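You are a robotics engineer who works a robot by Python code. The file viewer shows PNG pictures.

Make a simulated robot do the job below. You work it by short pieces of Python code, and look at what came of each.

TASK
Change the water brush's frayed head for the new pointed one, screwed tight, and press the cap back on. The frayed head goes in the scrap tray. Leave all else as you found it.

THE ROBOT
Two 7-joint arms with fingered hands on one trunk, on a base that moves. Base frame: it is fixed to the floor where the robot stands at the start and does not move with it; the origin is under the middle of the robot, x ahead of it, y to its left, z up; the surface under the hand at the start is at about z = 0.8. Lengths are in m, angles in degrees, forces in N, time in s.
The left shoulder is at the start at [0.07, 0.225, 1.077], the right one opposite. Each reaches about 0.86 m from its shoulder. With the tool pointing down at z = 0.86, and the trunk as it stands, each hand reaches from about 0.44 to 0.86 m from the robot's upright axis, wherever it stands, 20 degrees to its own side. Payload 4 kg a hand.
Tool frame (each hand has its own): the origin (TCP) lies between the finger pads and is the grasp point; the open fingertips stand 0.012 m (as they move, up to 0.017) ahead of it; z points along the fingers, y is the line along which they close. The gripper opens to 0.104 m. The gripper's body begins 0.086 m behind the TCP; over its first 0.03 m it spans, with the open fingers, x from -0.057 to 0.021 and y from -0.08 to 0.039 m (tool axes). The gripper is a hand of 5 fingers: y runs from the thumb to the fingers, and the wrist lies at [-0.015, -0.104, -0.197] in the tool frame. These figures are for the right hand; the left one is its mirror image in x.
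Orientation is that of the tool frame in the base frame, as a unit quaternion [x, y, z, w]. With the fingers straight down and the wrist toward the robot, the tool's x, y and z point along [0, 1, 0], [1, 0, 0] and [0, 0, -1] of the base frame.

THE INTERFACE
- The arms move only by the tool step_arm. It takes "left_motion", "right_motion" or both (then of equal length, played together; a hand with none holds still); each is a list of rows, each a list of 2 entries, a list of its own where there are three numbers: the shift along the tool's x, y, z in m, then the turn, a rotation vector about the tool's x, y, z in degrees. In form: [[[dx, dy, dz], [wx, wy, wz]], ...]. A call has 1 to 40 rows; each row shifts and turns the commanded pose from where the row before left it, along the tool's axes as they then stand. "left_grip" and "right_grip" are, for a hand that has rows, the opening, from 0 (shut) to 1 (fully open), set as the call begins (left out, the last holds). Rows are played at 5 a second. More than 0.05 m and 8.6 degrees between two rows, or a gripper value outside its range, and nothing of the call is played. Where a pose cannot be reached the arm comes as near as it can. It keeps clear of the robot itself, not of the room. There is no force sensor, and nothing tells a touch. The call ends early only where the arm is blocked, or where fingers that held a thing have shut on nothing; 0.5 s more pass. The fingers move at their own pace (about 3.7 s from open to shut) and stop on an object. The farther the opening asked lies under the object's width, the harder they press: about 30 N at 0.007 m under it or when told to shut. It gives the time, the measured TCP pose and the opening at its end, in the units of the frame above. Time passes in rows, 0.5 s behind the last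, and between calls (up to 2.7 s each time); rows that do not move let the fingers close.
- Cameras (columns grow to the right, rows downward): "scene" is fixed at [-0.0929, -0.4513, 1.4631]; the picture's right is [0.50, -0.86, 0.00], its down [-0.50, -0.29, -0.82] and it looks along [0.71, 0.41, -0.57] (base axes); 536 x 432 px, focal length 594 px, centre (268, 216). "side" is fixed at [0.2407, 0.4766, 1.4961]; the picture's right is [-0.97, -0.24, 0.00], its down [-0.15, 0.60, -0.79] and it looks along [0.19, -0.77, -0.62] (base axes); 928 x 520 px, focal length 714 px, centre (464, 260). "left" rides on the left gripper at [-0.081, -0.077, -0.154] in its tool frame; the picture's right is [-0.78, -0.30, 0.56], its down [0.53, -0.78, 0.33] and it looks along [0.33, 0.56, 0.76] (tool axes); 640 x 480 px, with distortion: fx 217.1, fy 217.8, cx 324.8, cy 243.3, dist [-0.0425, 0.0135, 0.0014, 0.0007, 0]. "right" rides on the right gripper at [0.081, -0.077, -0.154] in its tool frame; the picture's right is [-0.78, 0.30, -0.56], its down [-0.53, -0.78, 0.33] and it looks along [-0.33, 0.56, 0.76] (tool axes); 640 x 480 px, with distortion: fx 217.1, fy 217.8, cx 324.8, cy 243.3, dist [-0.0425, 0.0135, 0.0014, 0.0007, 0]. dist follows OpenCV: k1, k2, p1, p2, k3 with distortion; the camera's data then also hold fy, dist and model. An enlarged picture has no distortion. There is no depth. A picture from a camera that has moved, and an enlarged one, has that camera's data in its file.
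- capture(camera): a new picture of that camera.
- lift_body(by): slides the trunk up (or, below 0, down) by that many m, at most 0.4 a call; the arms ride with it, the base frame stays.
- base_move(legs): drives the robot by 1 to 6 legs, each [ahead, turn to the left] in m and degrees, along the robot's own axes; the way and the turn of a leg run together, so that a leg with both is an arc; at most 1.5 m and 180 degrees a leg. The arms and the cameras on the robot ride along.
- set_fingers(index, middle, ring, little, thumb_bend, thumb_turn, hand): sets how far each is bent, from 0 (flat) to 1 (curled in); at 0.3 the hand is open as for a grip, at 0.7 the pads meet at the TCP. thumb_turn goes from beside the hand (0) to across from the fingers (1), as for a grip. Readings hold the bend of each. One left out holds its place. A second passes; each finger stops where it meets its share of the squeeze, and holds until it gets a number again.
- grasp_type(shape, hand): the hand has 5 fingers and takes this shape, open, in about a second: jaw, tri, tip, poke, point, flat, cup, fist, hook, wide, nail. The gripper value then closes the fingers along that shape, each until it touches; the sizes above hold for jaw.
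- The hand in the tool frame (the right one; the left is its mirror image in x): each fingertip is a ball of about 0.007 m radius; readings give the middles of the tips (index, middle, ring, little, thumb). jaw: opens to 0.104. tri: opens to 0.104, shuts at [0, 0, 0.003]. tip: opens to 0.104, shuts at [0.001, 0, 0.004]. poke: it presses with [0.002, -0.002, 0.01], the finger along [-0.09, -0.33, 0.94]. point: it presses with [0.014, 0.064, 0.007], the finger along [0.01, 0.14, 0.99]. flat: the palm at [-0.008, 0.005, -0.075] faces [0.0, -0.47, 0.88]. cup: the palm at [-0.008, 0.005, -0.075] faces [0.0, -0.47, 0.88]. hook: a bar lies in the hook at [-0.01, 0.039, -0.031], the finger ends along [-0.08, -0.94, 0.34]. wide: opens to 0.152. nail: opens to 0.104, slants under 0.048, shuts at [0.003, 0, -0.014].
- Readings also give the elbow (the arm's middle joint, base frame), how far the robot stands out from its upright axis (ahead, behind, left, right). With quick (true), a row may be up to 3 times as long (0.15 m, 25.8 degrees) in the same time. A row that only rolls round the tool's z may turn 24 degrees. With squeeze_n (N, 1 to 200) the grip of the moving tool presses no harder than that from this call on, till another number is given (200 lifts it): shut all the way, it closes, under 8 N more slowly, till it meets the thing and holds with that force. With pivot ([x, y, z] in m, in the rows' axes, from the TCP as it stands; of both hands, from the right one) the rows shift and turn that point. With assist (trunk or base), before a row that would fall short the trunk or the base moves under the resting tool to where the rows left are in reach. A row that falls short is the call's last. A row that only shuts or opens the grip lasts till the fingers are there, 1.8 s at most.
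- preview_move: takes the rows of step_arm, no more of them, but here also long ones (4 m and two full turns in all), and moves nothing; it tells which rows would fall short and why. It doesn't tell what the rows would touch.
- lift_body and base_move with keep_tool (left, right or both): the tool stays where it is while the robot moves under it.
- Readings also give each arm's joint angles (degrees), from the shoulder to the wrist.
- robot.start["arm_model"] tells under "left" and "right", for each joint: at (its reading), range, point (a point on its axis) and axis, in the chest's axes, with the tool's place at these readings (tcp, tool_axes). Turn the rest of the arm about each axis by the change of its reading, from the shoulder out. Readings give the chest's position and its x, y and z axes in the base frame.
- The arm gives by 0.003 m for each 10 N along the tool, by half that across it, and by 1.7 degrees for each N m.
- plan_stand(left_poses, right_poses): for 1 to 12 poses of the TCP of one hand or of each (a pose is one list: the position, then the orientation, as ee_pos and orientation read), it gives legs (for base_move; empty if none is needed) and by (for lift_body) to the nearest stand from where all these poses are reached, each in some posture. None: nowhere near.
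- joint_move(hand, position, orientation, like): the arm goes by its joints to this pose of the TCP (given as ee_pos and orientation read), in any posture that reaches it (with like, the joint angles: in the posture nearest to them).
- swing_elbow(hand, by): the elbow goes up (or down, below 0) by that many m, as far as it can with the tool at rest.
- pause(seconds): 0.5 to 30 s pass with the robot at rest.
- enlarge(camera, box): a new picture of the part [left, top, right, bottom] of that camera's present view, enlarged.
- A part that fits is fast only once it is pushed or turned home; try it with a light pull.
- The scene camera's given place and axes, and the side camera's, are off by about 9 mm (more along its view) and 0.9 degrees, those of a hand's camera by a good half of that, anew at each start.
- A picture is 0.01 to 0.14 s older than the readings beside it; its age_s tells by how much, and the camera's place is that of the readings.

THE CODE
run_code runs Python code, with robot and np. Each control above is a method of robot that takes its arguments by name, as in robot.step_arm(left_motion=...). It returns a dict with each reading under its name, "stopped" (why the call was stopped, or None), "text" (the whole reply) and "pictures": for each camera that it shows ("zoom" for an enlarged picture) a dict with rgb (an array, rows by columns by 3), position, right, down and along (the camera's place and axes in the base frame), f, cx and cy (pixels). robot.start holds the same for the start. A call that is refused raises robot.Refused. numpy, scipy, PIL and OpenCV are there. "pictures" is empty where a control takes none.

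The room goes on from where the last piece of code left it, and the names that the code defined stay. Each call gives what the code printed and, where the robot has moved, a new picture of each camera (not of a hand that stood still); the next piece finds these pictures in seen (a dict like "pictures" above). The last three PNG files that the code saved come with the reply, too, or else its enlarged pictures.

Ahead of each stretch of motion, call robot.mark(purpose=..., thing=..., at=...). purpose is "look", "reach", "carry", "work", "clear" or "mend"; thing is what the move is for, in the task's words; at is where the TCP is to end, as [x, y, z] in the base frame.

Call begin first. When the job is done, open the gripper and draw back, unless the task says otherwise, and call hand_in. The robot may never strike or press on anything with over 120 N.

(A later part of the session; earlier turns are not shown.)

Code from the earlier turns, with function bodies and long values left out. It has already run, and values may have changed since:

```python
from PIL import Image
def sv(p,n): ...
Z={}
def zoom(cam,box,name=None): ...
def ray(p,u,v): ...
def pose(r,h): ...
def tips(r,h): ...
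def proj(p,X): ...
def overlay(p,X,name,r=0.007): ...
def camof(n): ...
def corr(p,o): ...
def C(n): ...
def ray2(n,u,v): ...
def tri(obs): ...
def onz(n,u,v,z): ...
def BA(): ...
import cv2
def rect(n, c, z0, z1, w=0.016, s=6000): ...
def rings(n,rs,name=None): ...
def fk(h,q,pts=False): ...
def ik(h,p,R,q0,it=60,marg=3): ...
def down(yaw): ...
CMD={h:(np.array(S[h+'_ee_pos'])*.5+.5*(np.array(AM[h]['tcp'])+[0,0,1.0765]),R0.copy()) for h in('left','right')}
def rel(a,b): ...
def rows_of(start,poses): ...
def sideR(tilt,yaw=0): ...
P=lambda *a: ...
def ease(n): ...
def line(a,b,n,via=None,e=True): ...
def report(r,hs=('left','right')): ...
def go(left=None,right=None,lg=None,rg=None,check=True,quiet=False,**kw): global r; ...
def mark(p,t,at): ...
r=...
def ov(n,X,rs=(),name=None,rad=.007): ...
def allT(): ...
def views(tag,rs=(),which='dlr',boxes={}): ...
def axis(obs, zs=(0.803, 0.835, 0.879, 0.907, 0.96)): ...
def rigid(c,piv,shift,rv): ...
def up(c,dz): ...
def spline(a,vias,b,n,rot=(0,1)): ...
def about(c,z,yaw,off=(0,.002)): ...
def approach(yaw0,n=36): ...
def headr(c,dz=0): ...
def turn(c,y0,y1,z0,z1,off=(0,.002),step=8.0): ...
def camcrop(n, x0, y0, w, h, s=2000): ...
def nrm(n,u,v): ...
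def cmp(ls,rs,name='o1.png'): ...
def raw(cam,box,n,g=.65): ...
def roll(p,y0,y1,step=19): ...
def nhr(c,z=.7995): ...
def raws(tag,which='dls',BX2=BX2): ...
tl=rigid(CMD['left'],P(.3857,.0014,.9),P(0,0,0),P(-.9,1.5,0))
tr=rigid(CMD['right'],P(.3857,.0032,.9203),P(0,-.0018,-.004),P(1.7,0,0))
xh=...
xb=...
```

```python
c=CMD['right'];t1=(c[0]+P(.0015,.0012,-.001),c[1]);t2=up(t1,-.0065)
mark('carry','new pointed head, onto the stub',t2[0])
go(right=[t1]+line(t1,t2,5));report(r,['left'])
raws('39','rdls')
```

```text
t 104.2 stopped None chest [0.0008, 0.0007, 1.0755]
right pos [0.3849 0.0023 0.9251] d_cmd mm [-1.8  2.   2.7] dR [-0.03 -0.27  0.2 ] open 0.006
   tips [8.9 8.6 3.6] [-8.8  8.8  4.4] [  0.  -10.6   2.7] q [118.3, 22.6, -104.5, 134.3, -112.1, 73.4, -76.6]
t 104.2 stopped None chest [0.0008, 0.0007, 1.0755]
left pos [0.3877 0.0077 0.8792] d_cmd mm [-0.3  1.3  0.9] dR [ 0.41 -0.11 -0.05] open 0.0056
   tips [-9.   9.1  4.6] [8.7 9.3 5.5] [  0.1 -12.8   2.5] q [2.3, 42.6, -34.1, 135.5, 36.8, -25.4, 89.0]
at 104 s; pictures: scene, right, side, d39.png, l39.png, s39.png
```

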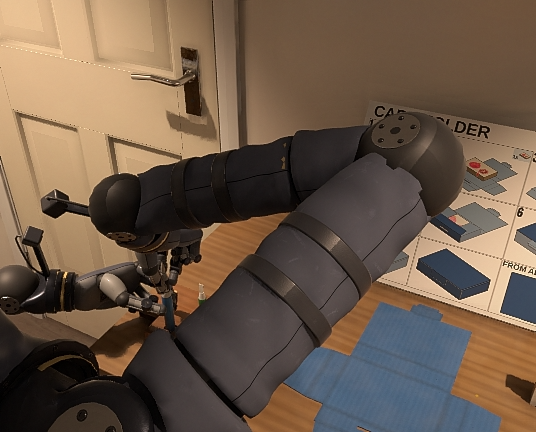

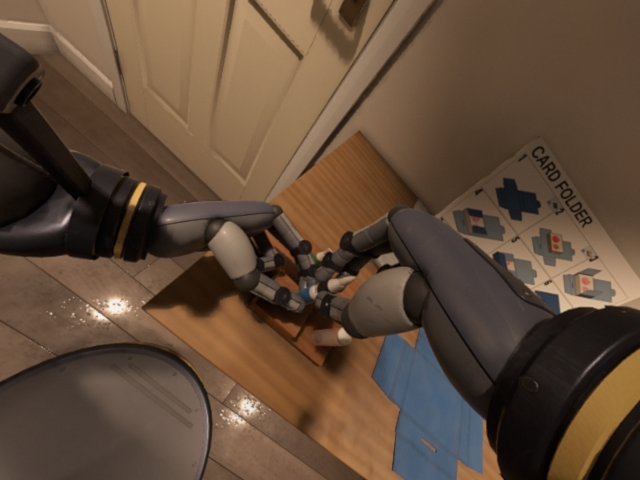

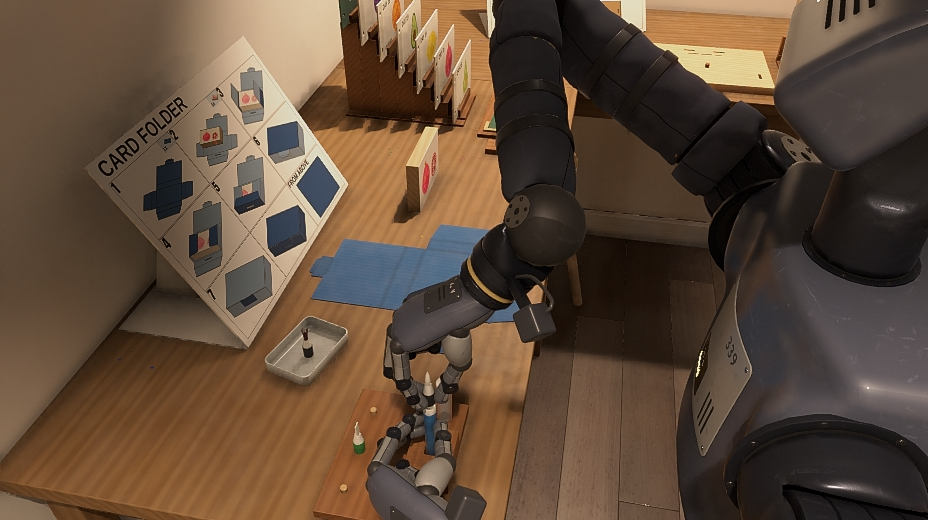

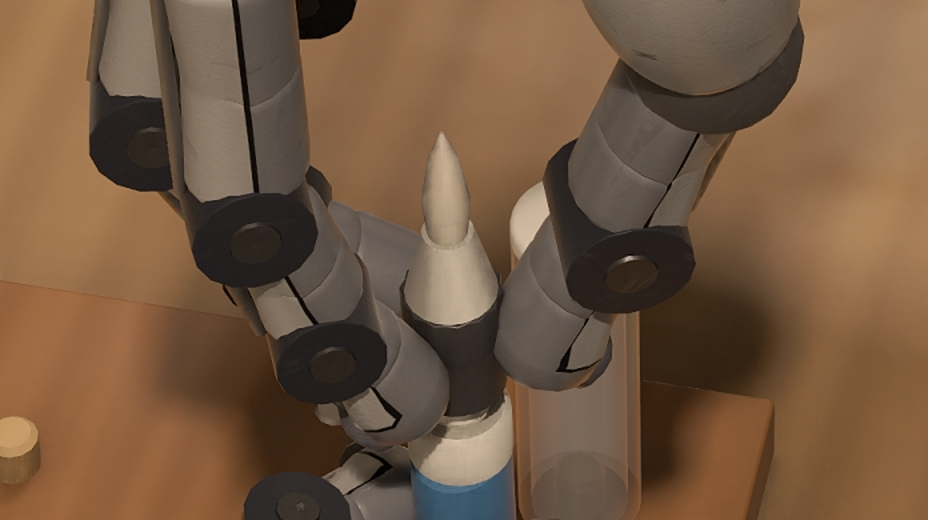

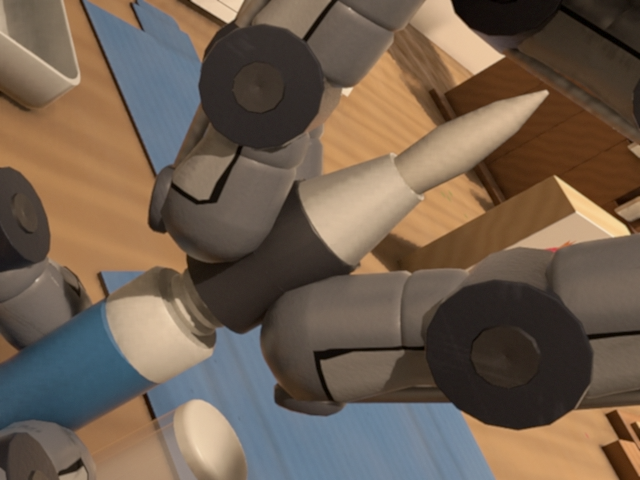

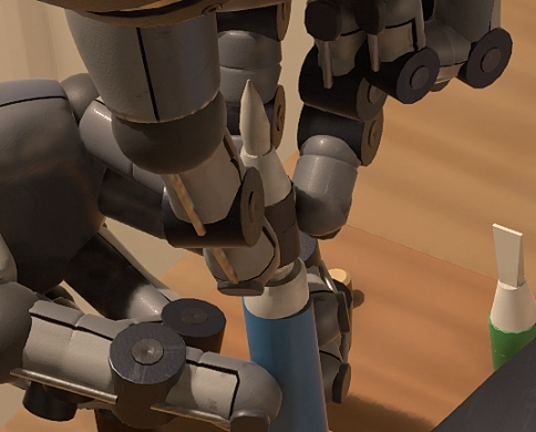

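```python
for nm,o in dict(tip=[('d39',441,131),('l39',549,90),('s39',249,79)],neckb=[('l39',133,341),('d39',462,452),('s39',278,299)]).items():
    print(nm,tri([a for a in o if a[0][0]!='l']))
CMD['right']=(CMD['right'][0]+P(-.0008,.0016,.0005),CMD['right'][1])
c=CMD['right'];piv=c[0]+c[1]@P(0,.001,.004);print(piv)
def screw(c,piv,ang,dz,step=8):
    n=int(np.ceil(abs(ang)/step))+1
    w=np.ones(n);w[0]=w[-1]=.5;u=np.cumsum(w)/w.sum()
    return [rigid(c,piv,P(0,0,dz*a),P(0,0,ang*a)) for a in u]
path=screw(c,piv,-215,-.001)
mark('work','new pointed head, screw on',path[-1][0])
go(right=path);report(r,['left'])
raws('40','rls')
```

```text
tip (array([0.3867, 0.0019, 0.9589]), [0.1, 0.1])
neckb (array([0.386 , 0.0018, 0.8979]), [0.3, 0.3])
[0.3869 0.0023 0.9189]
t 110.3 stopped None chest [0.0005, -0.0006, 1.0779]
right pos [0.388  0.0007 0.9225] d_cmd mm [ 0.1 -1.3  0.6] dR [-0.04  0.26 -0.21] open 0.0043
   tips [8.8 9.1 4.6] [-8.8  8.8  4.4] [  0.  -10.6   2.7] q [112.9, 14.7, -112.6, 91.7, -29.1, 79.0, 80.9]
t 110.3 stopped None chest [0.0005, -0.0006, 1.0779]
left pos [0.3878 0.0078 0.8793] d_cmd mm [-0.2  1.4  1. ] dR [0.35 0.05 0.02] open 0.0058
   tips [-8.8  7.5  3.9] [8.8 9.4 5.3] [  0.1 -12.8   2.5] q [2.2, 42.6, -34.2, 135.3, 36.9, -25.1, 88.9]
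at 110 s; pictures: scene, right, side, r40.png, l40.png, s40.png
```

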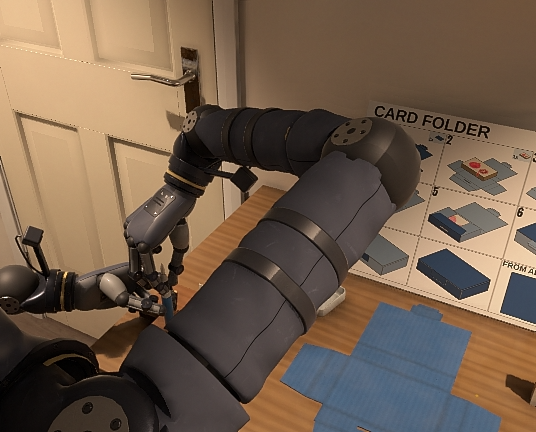

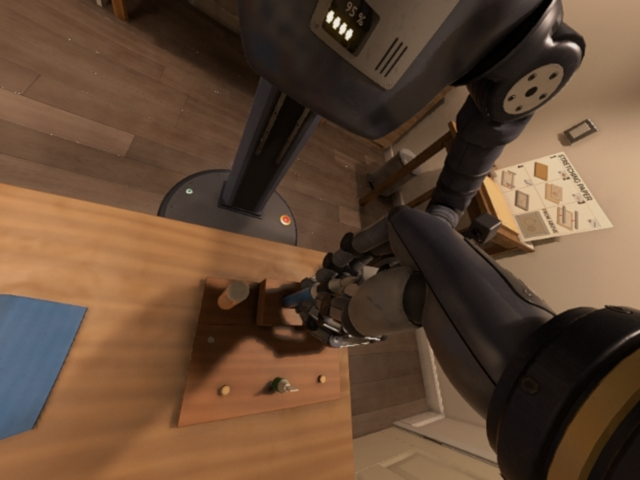

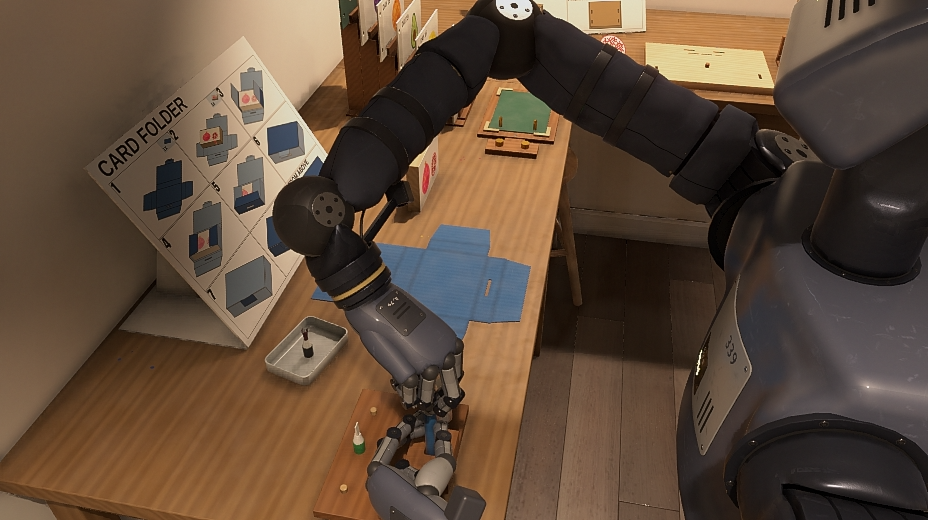

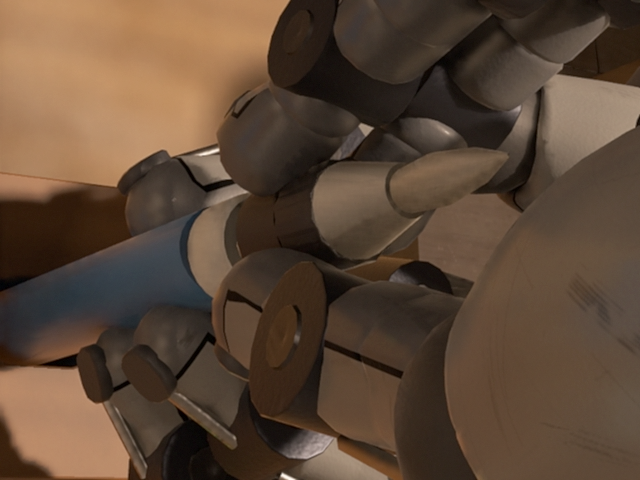

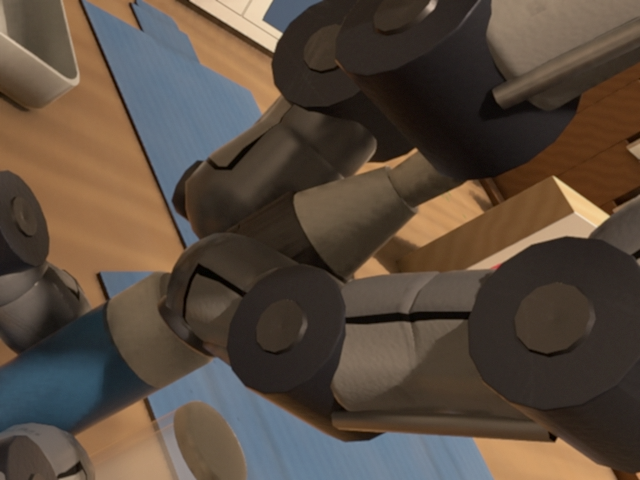

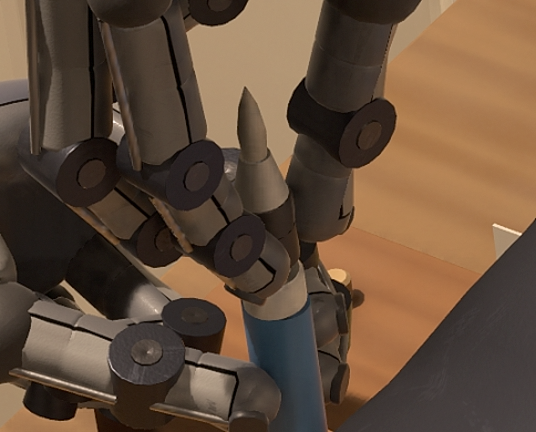

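```python
H=P(.3864,.0022);OFFT=(0,.0013)
def windback(z,y0=-200,y1=73):
    mark('work','new pointed head, regrip for the next turn',about(H,z,y1,OFFT)[0])
    go(right=[CMD['right']],rg=.27,check=False,quiet=True)
    pc=P(*H,z)
    go(right=[(pc,down(y0+8))]+roll(pc,y0+8,y1-8)+[about(H,z,y1,OFFT)]);report(r,['left'])
windback(.9232)
raws('41','rls')
```

```text
t 115.7 stopped None chest [0.0003, -0.0007, 1.078]
right pos [0.3854 0.0014 0.9239] d_cmd mm [-0.6  0.4  0.7] dR [ 0.1  -0.13  0.2 ] open 0.0258
   tips [ 7.8 20.7  4.2] [-9.5 21.1  3.9] [ -0.9 -22.1   3.2] q [112.3, 36.8, -104.9, 126.2, -87.2, 42.9, -161.8]
t 115.7 stopped None chest [0.0003, -0.0007, 1.078]
left pos [0.3876 0.0075 0.8792] d_cmd mm [-0.4  1.1  0.9] dR [ 0.41 -0.    0.07] open 0.0058
   tips [-8.8  7.5  3.9] [8.8 9.4 5.3] [  0.1 -12.8   2.5] q [2.2, 42.6, -34.2, 135.3, 36.8, -25.1, 88.8]
at 116 s; pictures: scene, right, side, r41.png, l41.png, s41.png
```

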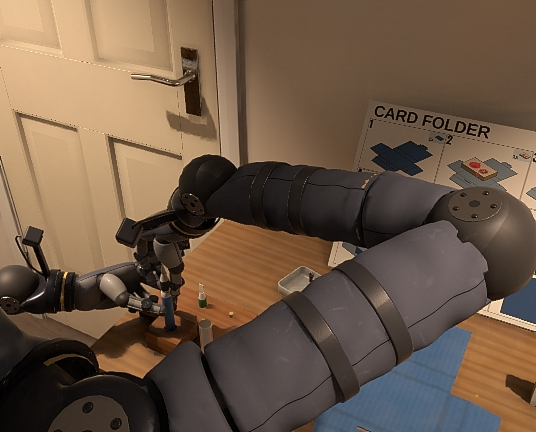

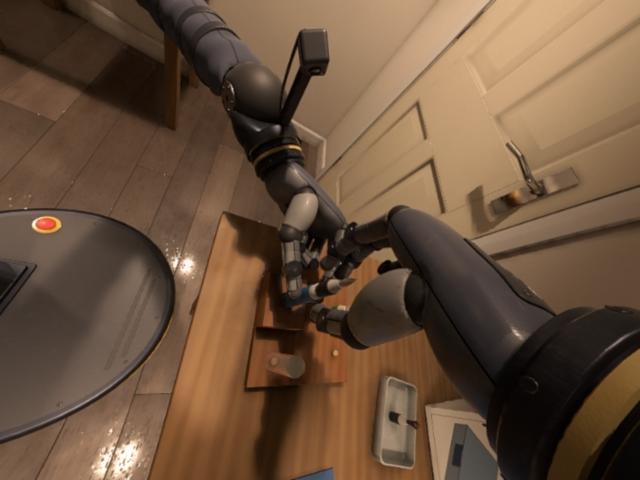

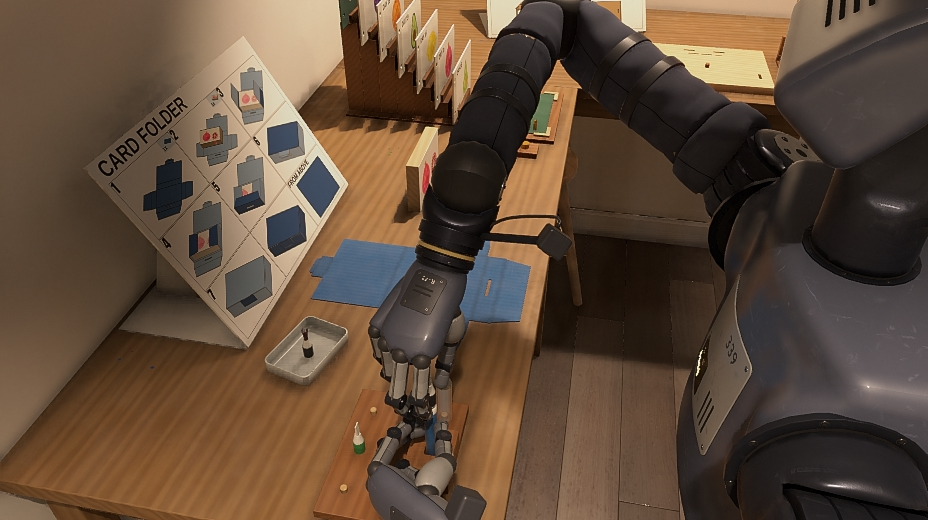

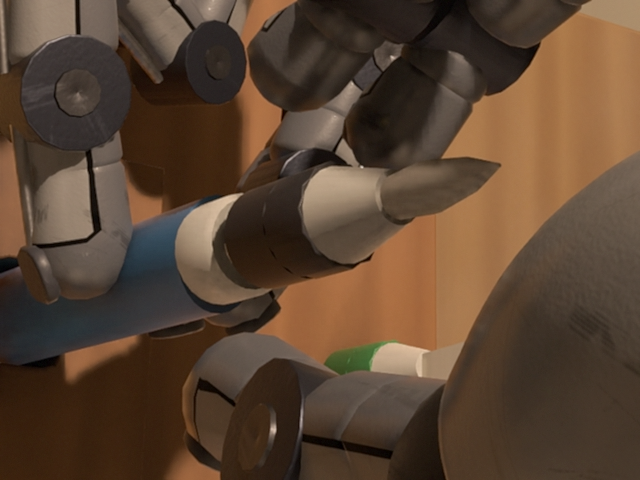

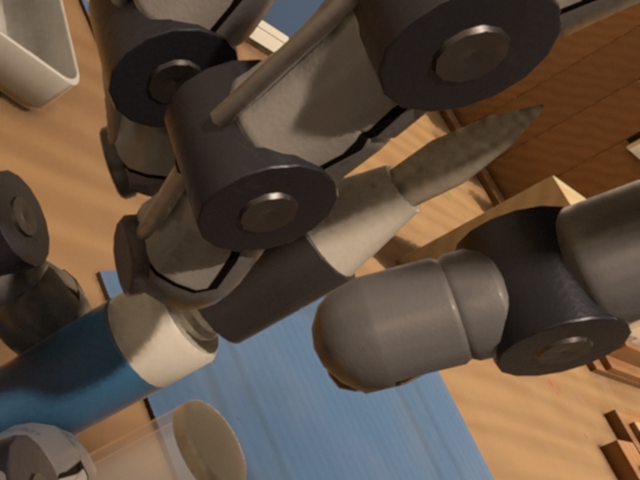

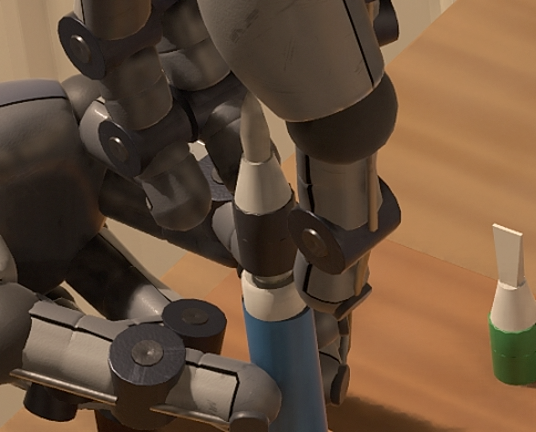

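```python
def stroke(z,sq,y0=73,y1=-200,dz=None):
    dz=(y1-y0)/360*.0015-.0004 if dz is None else dz
    path=turn(H,y0,y1,z,z+dz,OFFT)
    mark('work','new pointed head, screw on',path[-1][0])
    go(right=[CMD['right']]*2,rg=0,squeeze_n=sq,check=False)
    go(right=path);report(r,['left'])
stroke(.9232,8)
raws('42','r')
windback(.922)
raws('43','rls')
```

```text
t 117.6 stopped None chest [0.0005, -0.0007, 1.078]
right pos [0.3858 0.0007 0.9237] d_cmd mm [-0.2 -0.3  0.5] dR [ 0.11 -0.02  0.09] open 0.0034
   tips [9.2 7.8 3.7] [-8.8 10.   4.6] [  0.4 -10.3   3.1] q [112.3, 36.8, -105.0, 126.2, -87.5, 42.9, -161.5]
t 125.2 stopped None chest [0.0005, -0.0008, 1.0779]
right pos [0.3875 0.0008 0.9239] d_cmd mm [-0.1 -1.   2.2] dR [-0.09 -0.07  0.05] open 0.0027
   tips [8.8 8.1 5.1] [-9.8  9.3  2.5] [  0.4 -10.3   3.1] q [111.9, 16.2, -110.5, 93.1, -31.3, 78.5, 81.7]
t 125.2 stopped None chest [0.0005, -0.0008, 1.0779]
left pos [0.3892 0.0074 0.8782] d_cmd mm [ 1.2  1.  -0.1] dR [ 0.23 -0.17 -0.11] open 0.0051
   tips [-8.8  7.5  3.9] [7.7 8.7 5.2] [  0.1 -12.8   2.5] q [2.1, 42.7, -34.1, 135.4, 36.9, -25.0, 88.9]
t 130.5 stopped None chest [0.0002, -0.0006, 1.0775]
right pos [ 0.3853 -0.0001  0.9261] d_cmd mm [-0.7 -1.1  4.1] dR [ 0.19 -0.26 -0.02] open 0.0296
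   tips [ 8.8 21.4  4.5] [-9.1 21.2  4. ] [  0.6 -23.3   2.4] q [114.3, 36.3, -107.0, 126.3, -86.8, 41.2, -161.5]
t 130.5 stopped None chest [0.0002, -0.0006, 1.0775]
left pos [0.3878 0.0073 0.8786] d_cmd mm [-0.2  0.9  0.3] dR [ 0.29 -0.1  -0.16] open 0.0039
   tips [-8.8  7.5  3.9] [10.   8.8  5.1] [  1.1 -12.9   3.1] q [2.1, 42.6, -34.1, 135.5, 36.7, -25.2, 88.9]
at 130 s; pictures: scene, right, side, r43.png, l43.png, s43.png
```

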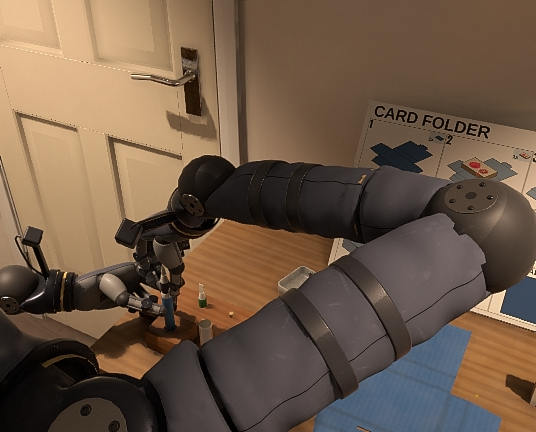

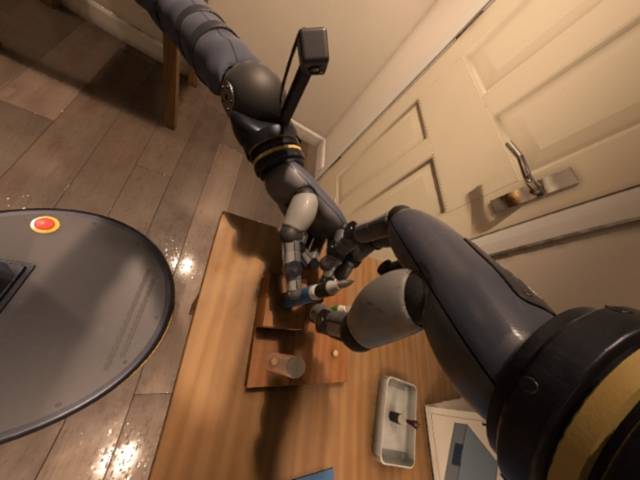

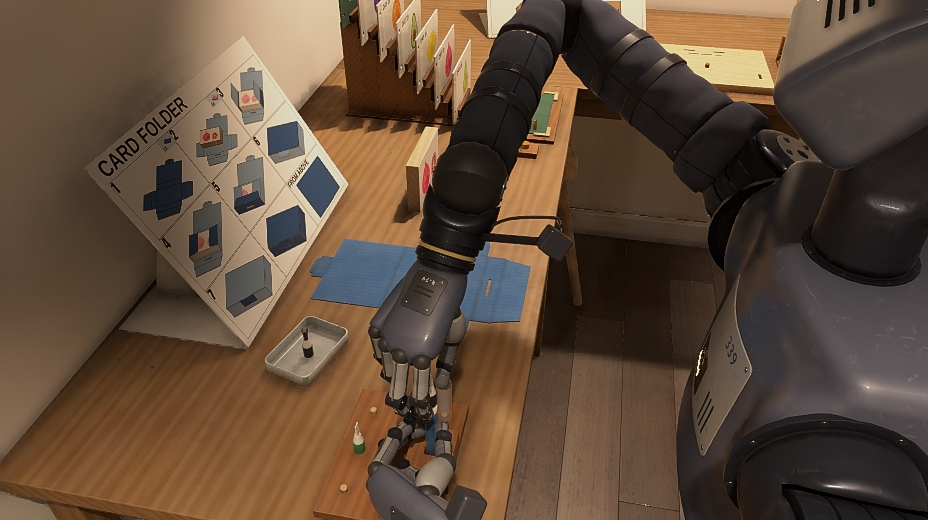

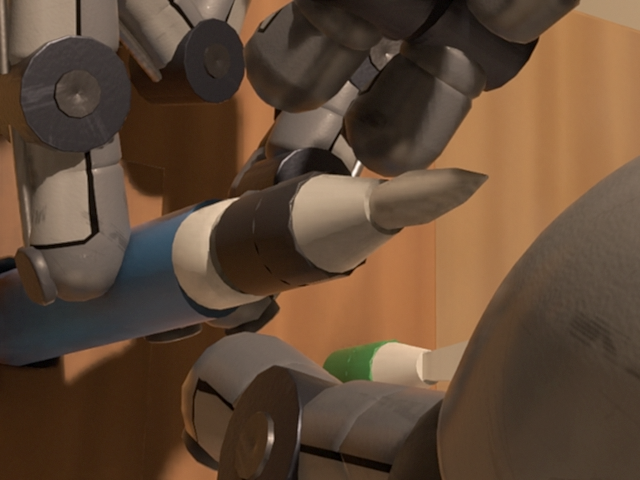

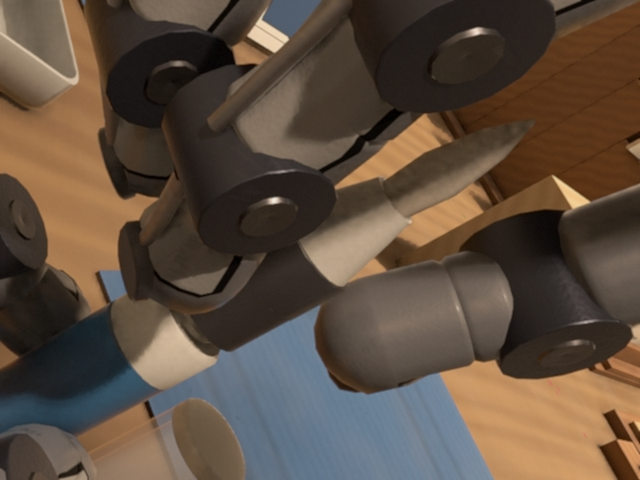

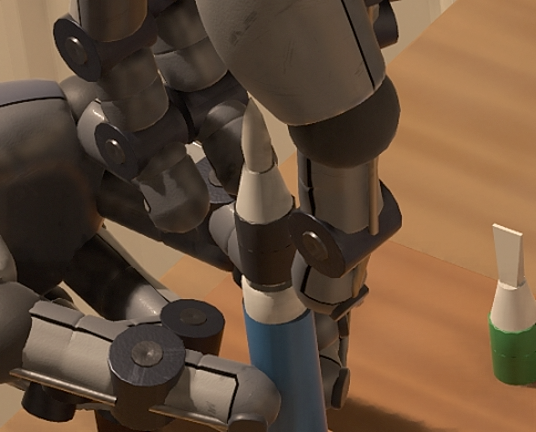

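```python
CMD['right']=(CMD['right'][0]+P(-.0003,-.0005,.002),CMD['right'][1])
def stroke(z,sq,y0=73,y1=-200,dz=None):
    dz=(y1-y0)/360*.0016 if dz is None else dz
    path=turn(H,y0,y1,z,z+dz,OFFT)
    mark('work','new pointed head, screw on',path[-1][0])
    go(right=[about(H,z,y0,OFFT)]*2,rg=0,squeeze_n=sq,check=False)
    go(right=path);report(r,['left'])
H=P(.3861,.0015)
stroke(.922,8)
raws('44','rls')
```

```text
t 131.4 stopped None chest [0.0004, -0.0007, 1.0775]
right pos [ 0.3855 -0.0011  0.9226] d_cmd mm [-0.2 -1.4  0.6] dR [ 0.1  -0.13 -0.14] open 0.0113
   tips [ 9.1 10.9  3.7] [-9.2  9.9  4.4] [ -0.4 -15.7   2.9] q [114.1, 36.3, -107.2, 126.4, -87.3, 41.1, -161.1]
t 139.3 stopped None chest [0.0003, 0.001, 1.0758]
right pos [0.3865 0.002  0.9215] d_cmd mm [-0.8  0.9  0.7] dR [-0.13  0.19  0.37] open 0.0057
   tips [9.2 8.3 4. ] [-9.   8.1  3.6] [  0.4 -11.5   2.9] q [113.1, 15.5, -112.3, 93.0, -29.7, 77.8, 80.1]
t 139.3 stopped None chest [0.0003, 0.001, 1.0758]
left pos [0.3883 0.0068 0.878 ] d_cmd mm [ 0.3  0.4 -0.3] dR [ 0.4   0.01 -0.16] open 0.0039
   tips [-8.8  7.5  3.9] [7.3 8.8 4.2] [ -0.7 -12.4   2.9] q [2.2, 42.7, -34.1, 135.5, 36.9, -25.2, 88.9]
at 139 s; pictures: scene, right, side, r44.png, l44.png, s44.png
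```

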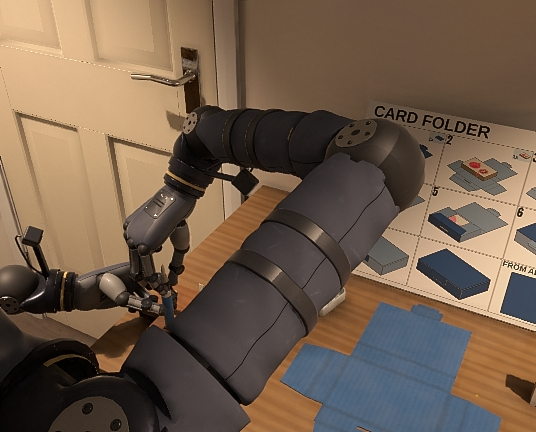

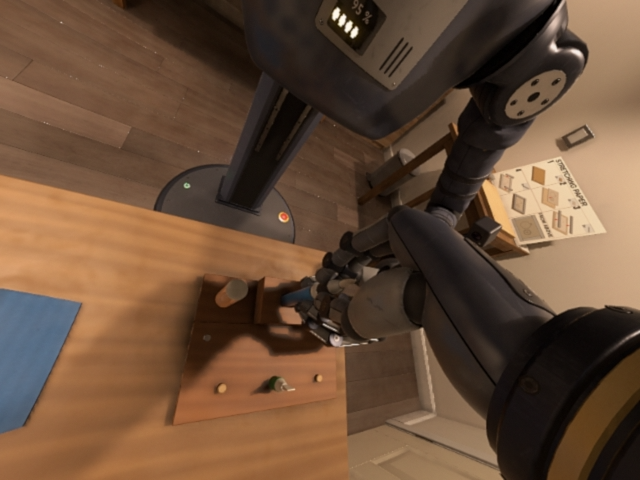

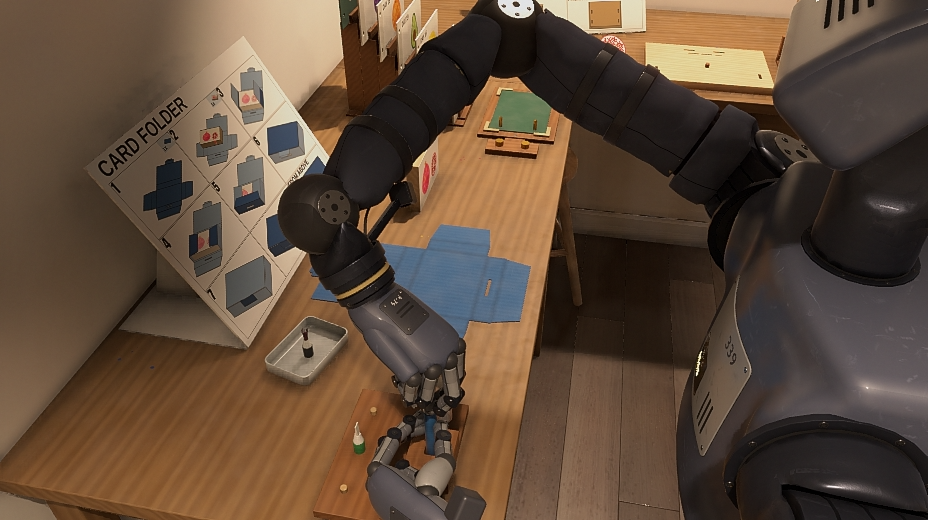

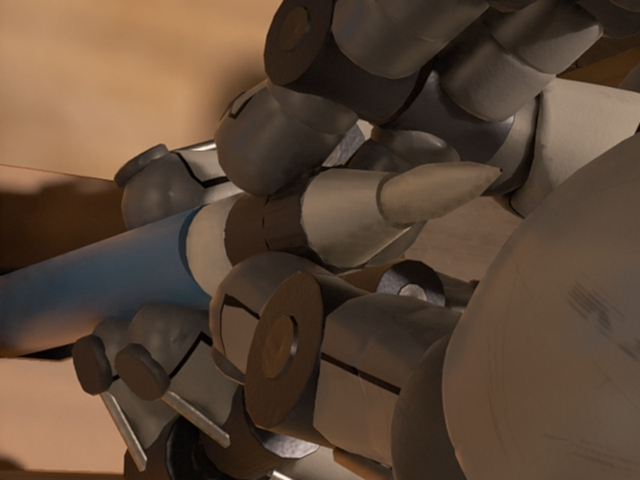

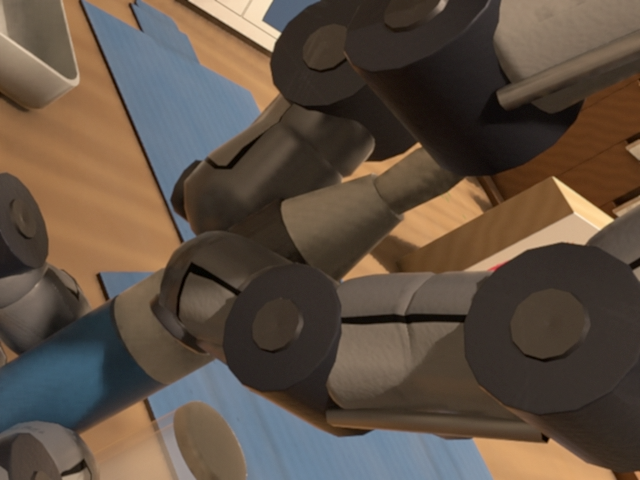

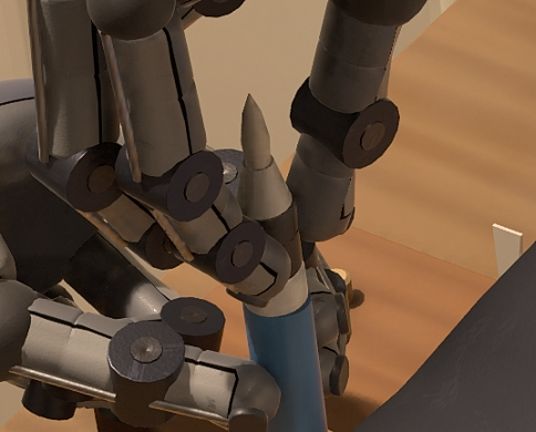

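```python
windback(.921)
raws('45','rls')
```

```text
t 144.4 stopped None chest [0.0004, 0.0007, 1.076]
right pos [0.3852 0.0008 0.9234] d_cmd mm [-0.5  0.5  2.4] dR [ 0.23 -0.03  0.2 ] open 0.0295
   tips [ 8.6 20.2  4.4] [-9.3 21.   3.5] [ -0.3 -21.9   3.6] q [112.3, 36.6, -105.2, 126.2, -87.7, 42.5, -161.4]
t 144.4 stopped None chest [0.0004, 0.0007, 1.076]
left pos [0.3875 0.006  0.8782] d_cmd mm [-0.5 -0.4 -0.1] dR [ 0.23 -0.06  0.01] open 0.0057
   tips [-8.8  7.5  3.9] [7.9 9.2 4. ] [ -0.4 -14.1   2.8] q [2.1, 42.5, -34.1, 135.4, 36.7, -25.2, 88.9]
at 144 s; pictures: scene, right, side, r45.png, l45.png, s45.png
```

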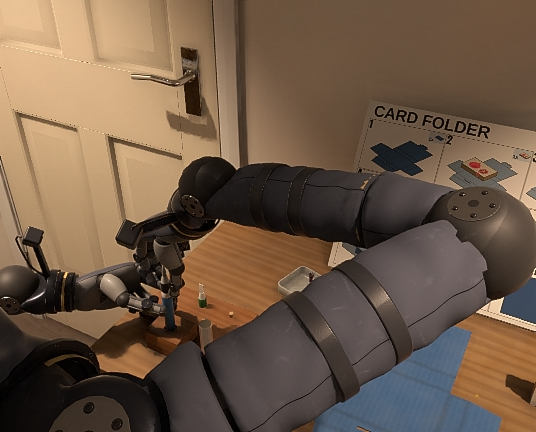

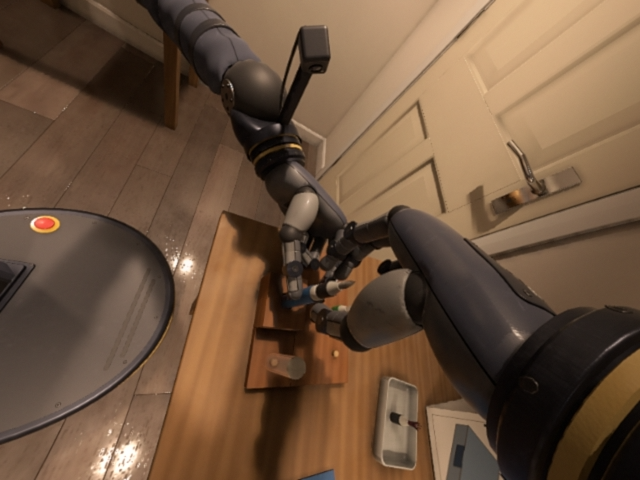

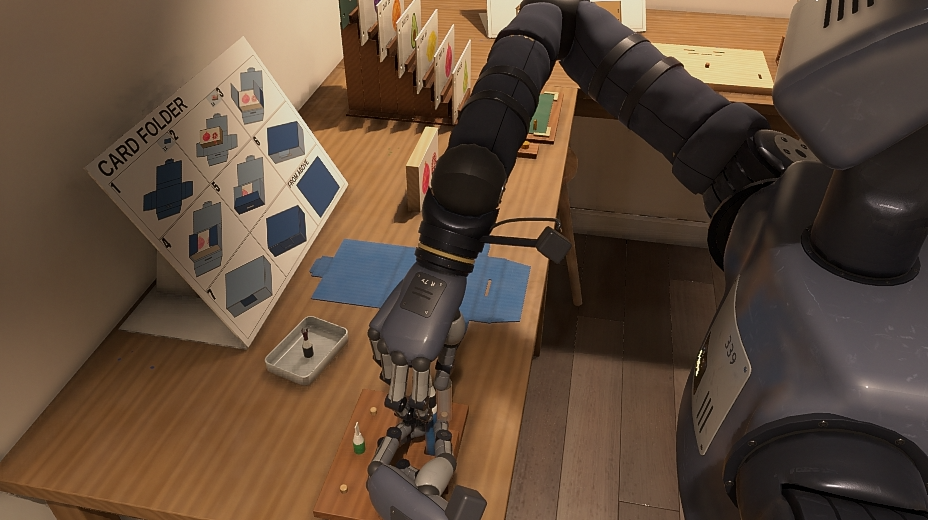

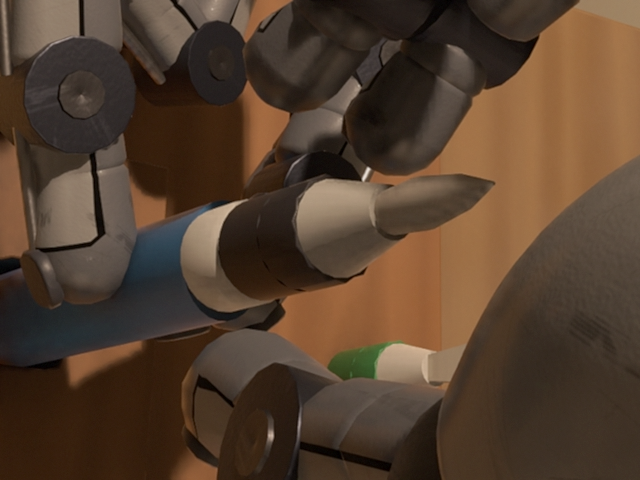

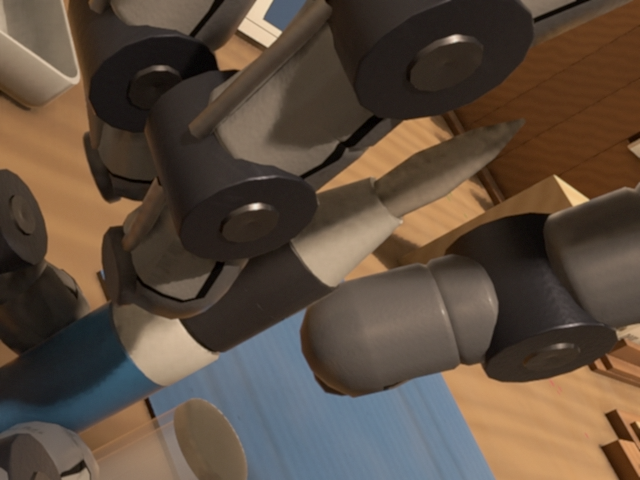

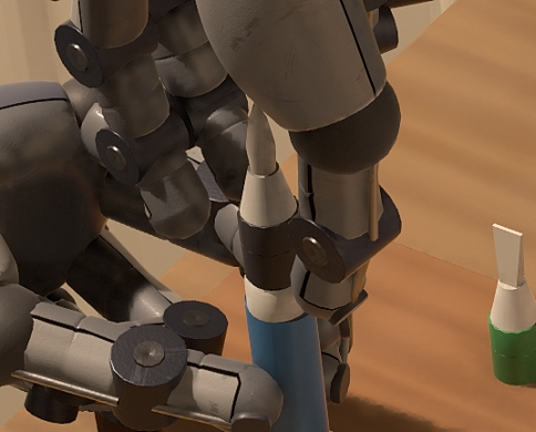

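```python
CMD['right']=(CMD['right'][0]+P(-.0003,0,.001),CMD['right'][1])
H=P(.3866,.0013)
path=turn(H,73,-110,.921,.9202,OFFT)
mark('work','new pointed head, screw tight',path[-1][0])
go(right=[about(H,.921,73,OFFT)]*6,rg=0,squeeze_n=10,check=False)
raws('46','rl')
go(right=path);report(r,['left'])
raws('47','rl')
```

```text
t 146.1 stopped None chest [0.0003, 0.0009, 1.076]
right pos [0.3862 0.0005 0.9223] d_cmd mm [-0.   0.4  1.3] dR [ 0.23 -0.03  0.09] open 0.0074
   tips [8.9 7.5 4.1] [-8.5  7.9  2.8] [ -0.6 -11.4   1.8] q [112.1, 36.7, -105.3, 126.2, -87.9, 42.5, -161.4]
t 151.4 stopped None chest [0.0005, -0.0007, 1.0775]
right pos [0.3878 0.0027 0.9212] d_cmd mm [0.8 0.2 1. ] dR [-0.05  0.36 -0.04] open 0.0051
   tips [8.9 6.4 3.9] [-8.   8.5  4. ] [  1.9 -10.5   1.6] q [109.6, -1.7, -103.2, 91.1, -58.2, 111.9, 19.0]
t 151.4 stopped None chest [0.0005, -0.0007, 1.0775]
left pos [0.3874 0.008  0.8772] d_cmd mm [-0.6  1.6 -1.1] dR [ 0.34 -0.05 -0.1 ] open 0.0057
   tips [-8.8  9.   3.6] [ 7.5 10.4  5.2] [ -0.4 -14.1   2.8] q [2.2, 42.9, -34.2, 135.4, 37.0, -24.9, 88.8]
at 151 s; pictures: scene, right, side, l46.png, r47.png, l47.png
```

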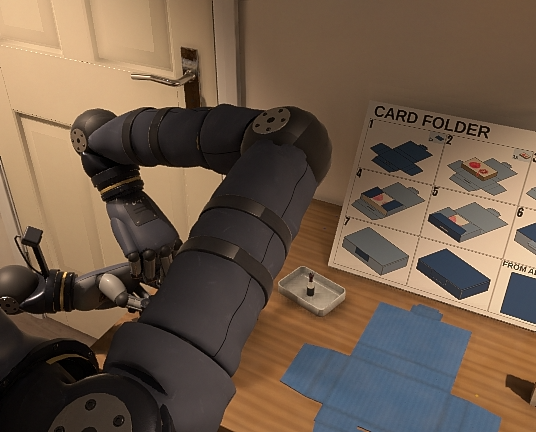

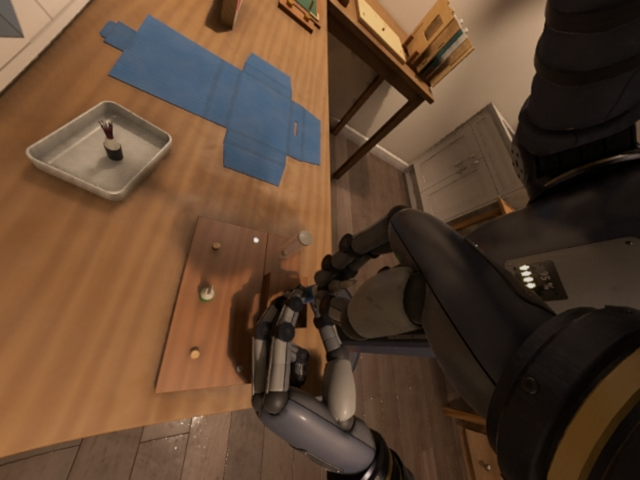

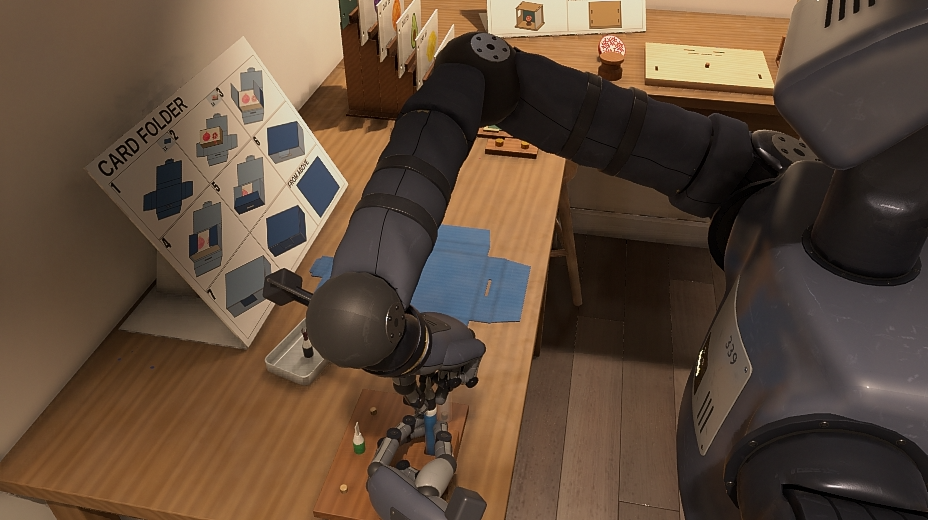

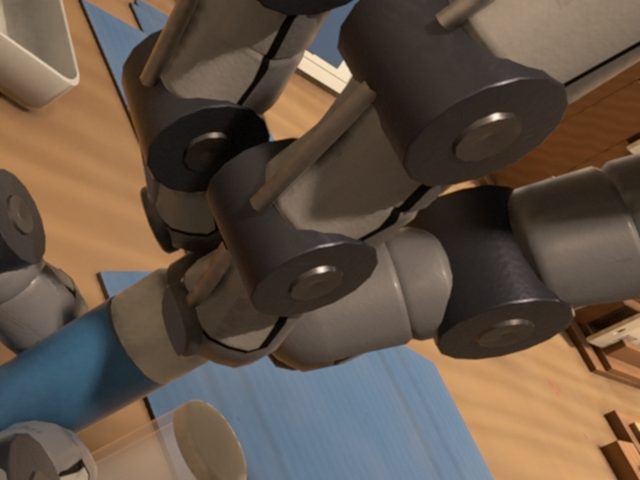

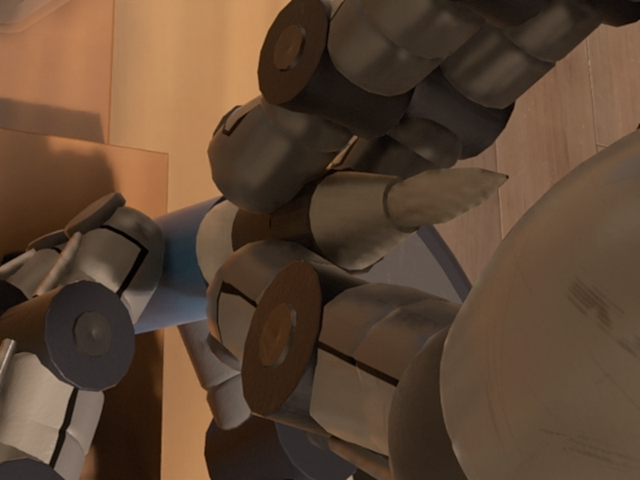

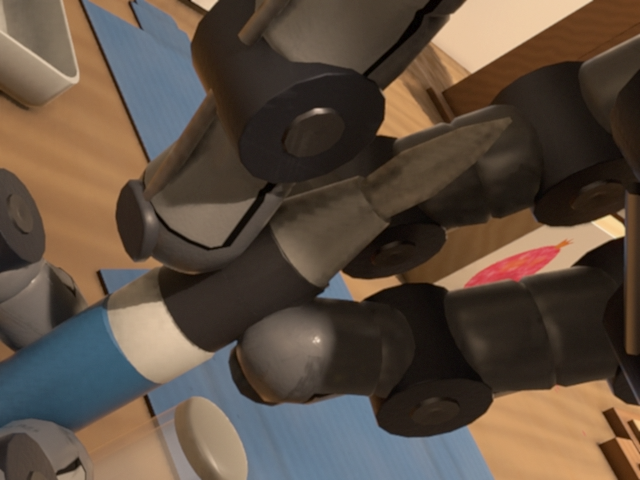

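```python
path=turn(H,-110,-155,.9202,.9201,OFFT,step=6)
mark('work','new pointed head, screw tight',path[-1][0])
go(right=path);report(r,['left'])
raws('48','rl')
def side_by(ns,box,name='o1.png',g=.55,s=1.3):
    ims=[cv2.resize(np.clip(255*(Z[n]['rgb'][box[1]:box[3],box[0]:box[2]]/255.)**g,0,255).astype(np.uint8),None,fx=s,fy=s,interpolation=cv2.INTER_CUBIC) for n in ns]
    Image.fromarray(np.hstack(ims)).save(name)
side_by(['r46','r47','r48'],[180,80,530,380])
```

```text
t 153.6 stopped None chest [0.0011, 0.0009, 1.0772]
right pos [0.3886 0.0019 0.9204] d_cmd mm [0.8 0.1 0.3] dR [-0.35  0.09  0.16] open 0.0043
   tips [7.9 4.  2.6] [-9.3 10.1  3.7] [-0.4 -9.7  2.4] q [111.4, 3.3, -109.8, 85.2, -38.6, 99.8, 48.5]
t 153.6 stopped None chest [0.0011, 0.0009, 1.0772]
left pos [0.3877 0.0085 0.8772] d_cmd mm [-0.3  2.1 -1.1] dR [ 0.34 -0.04 -0.33] open 0.0058
   tips [-9.1  8.9  4. ] [ 8.3 10.1  5.3] [  1.2 -12.8   3.2] q [2.2, 43.1, -34.2, 135.3, 37.2, -24.6, 88.7]
at 154 s; pictures: scene, right, side, r48.png, l48.png, o1.png
```

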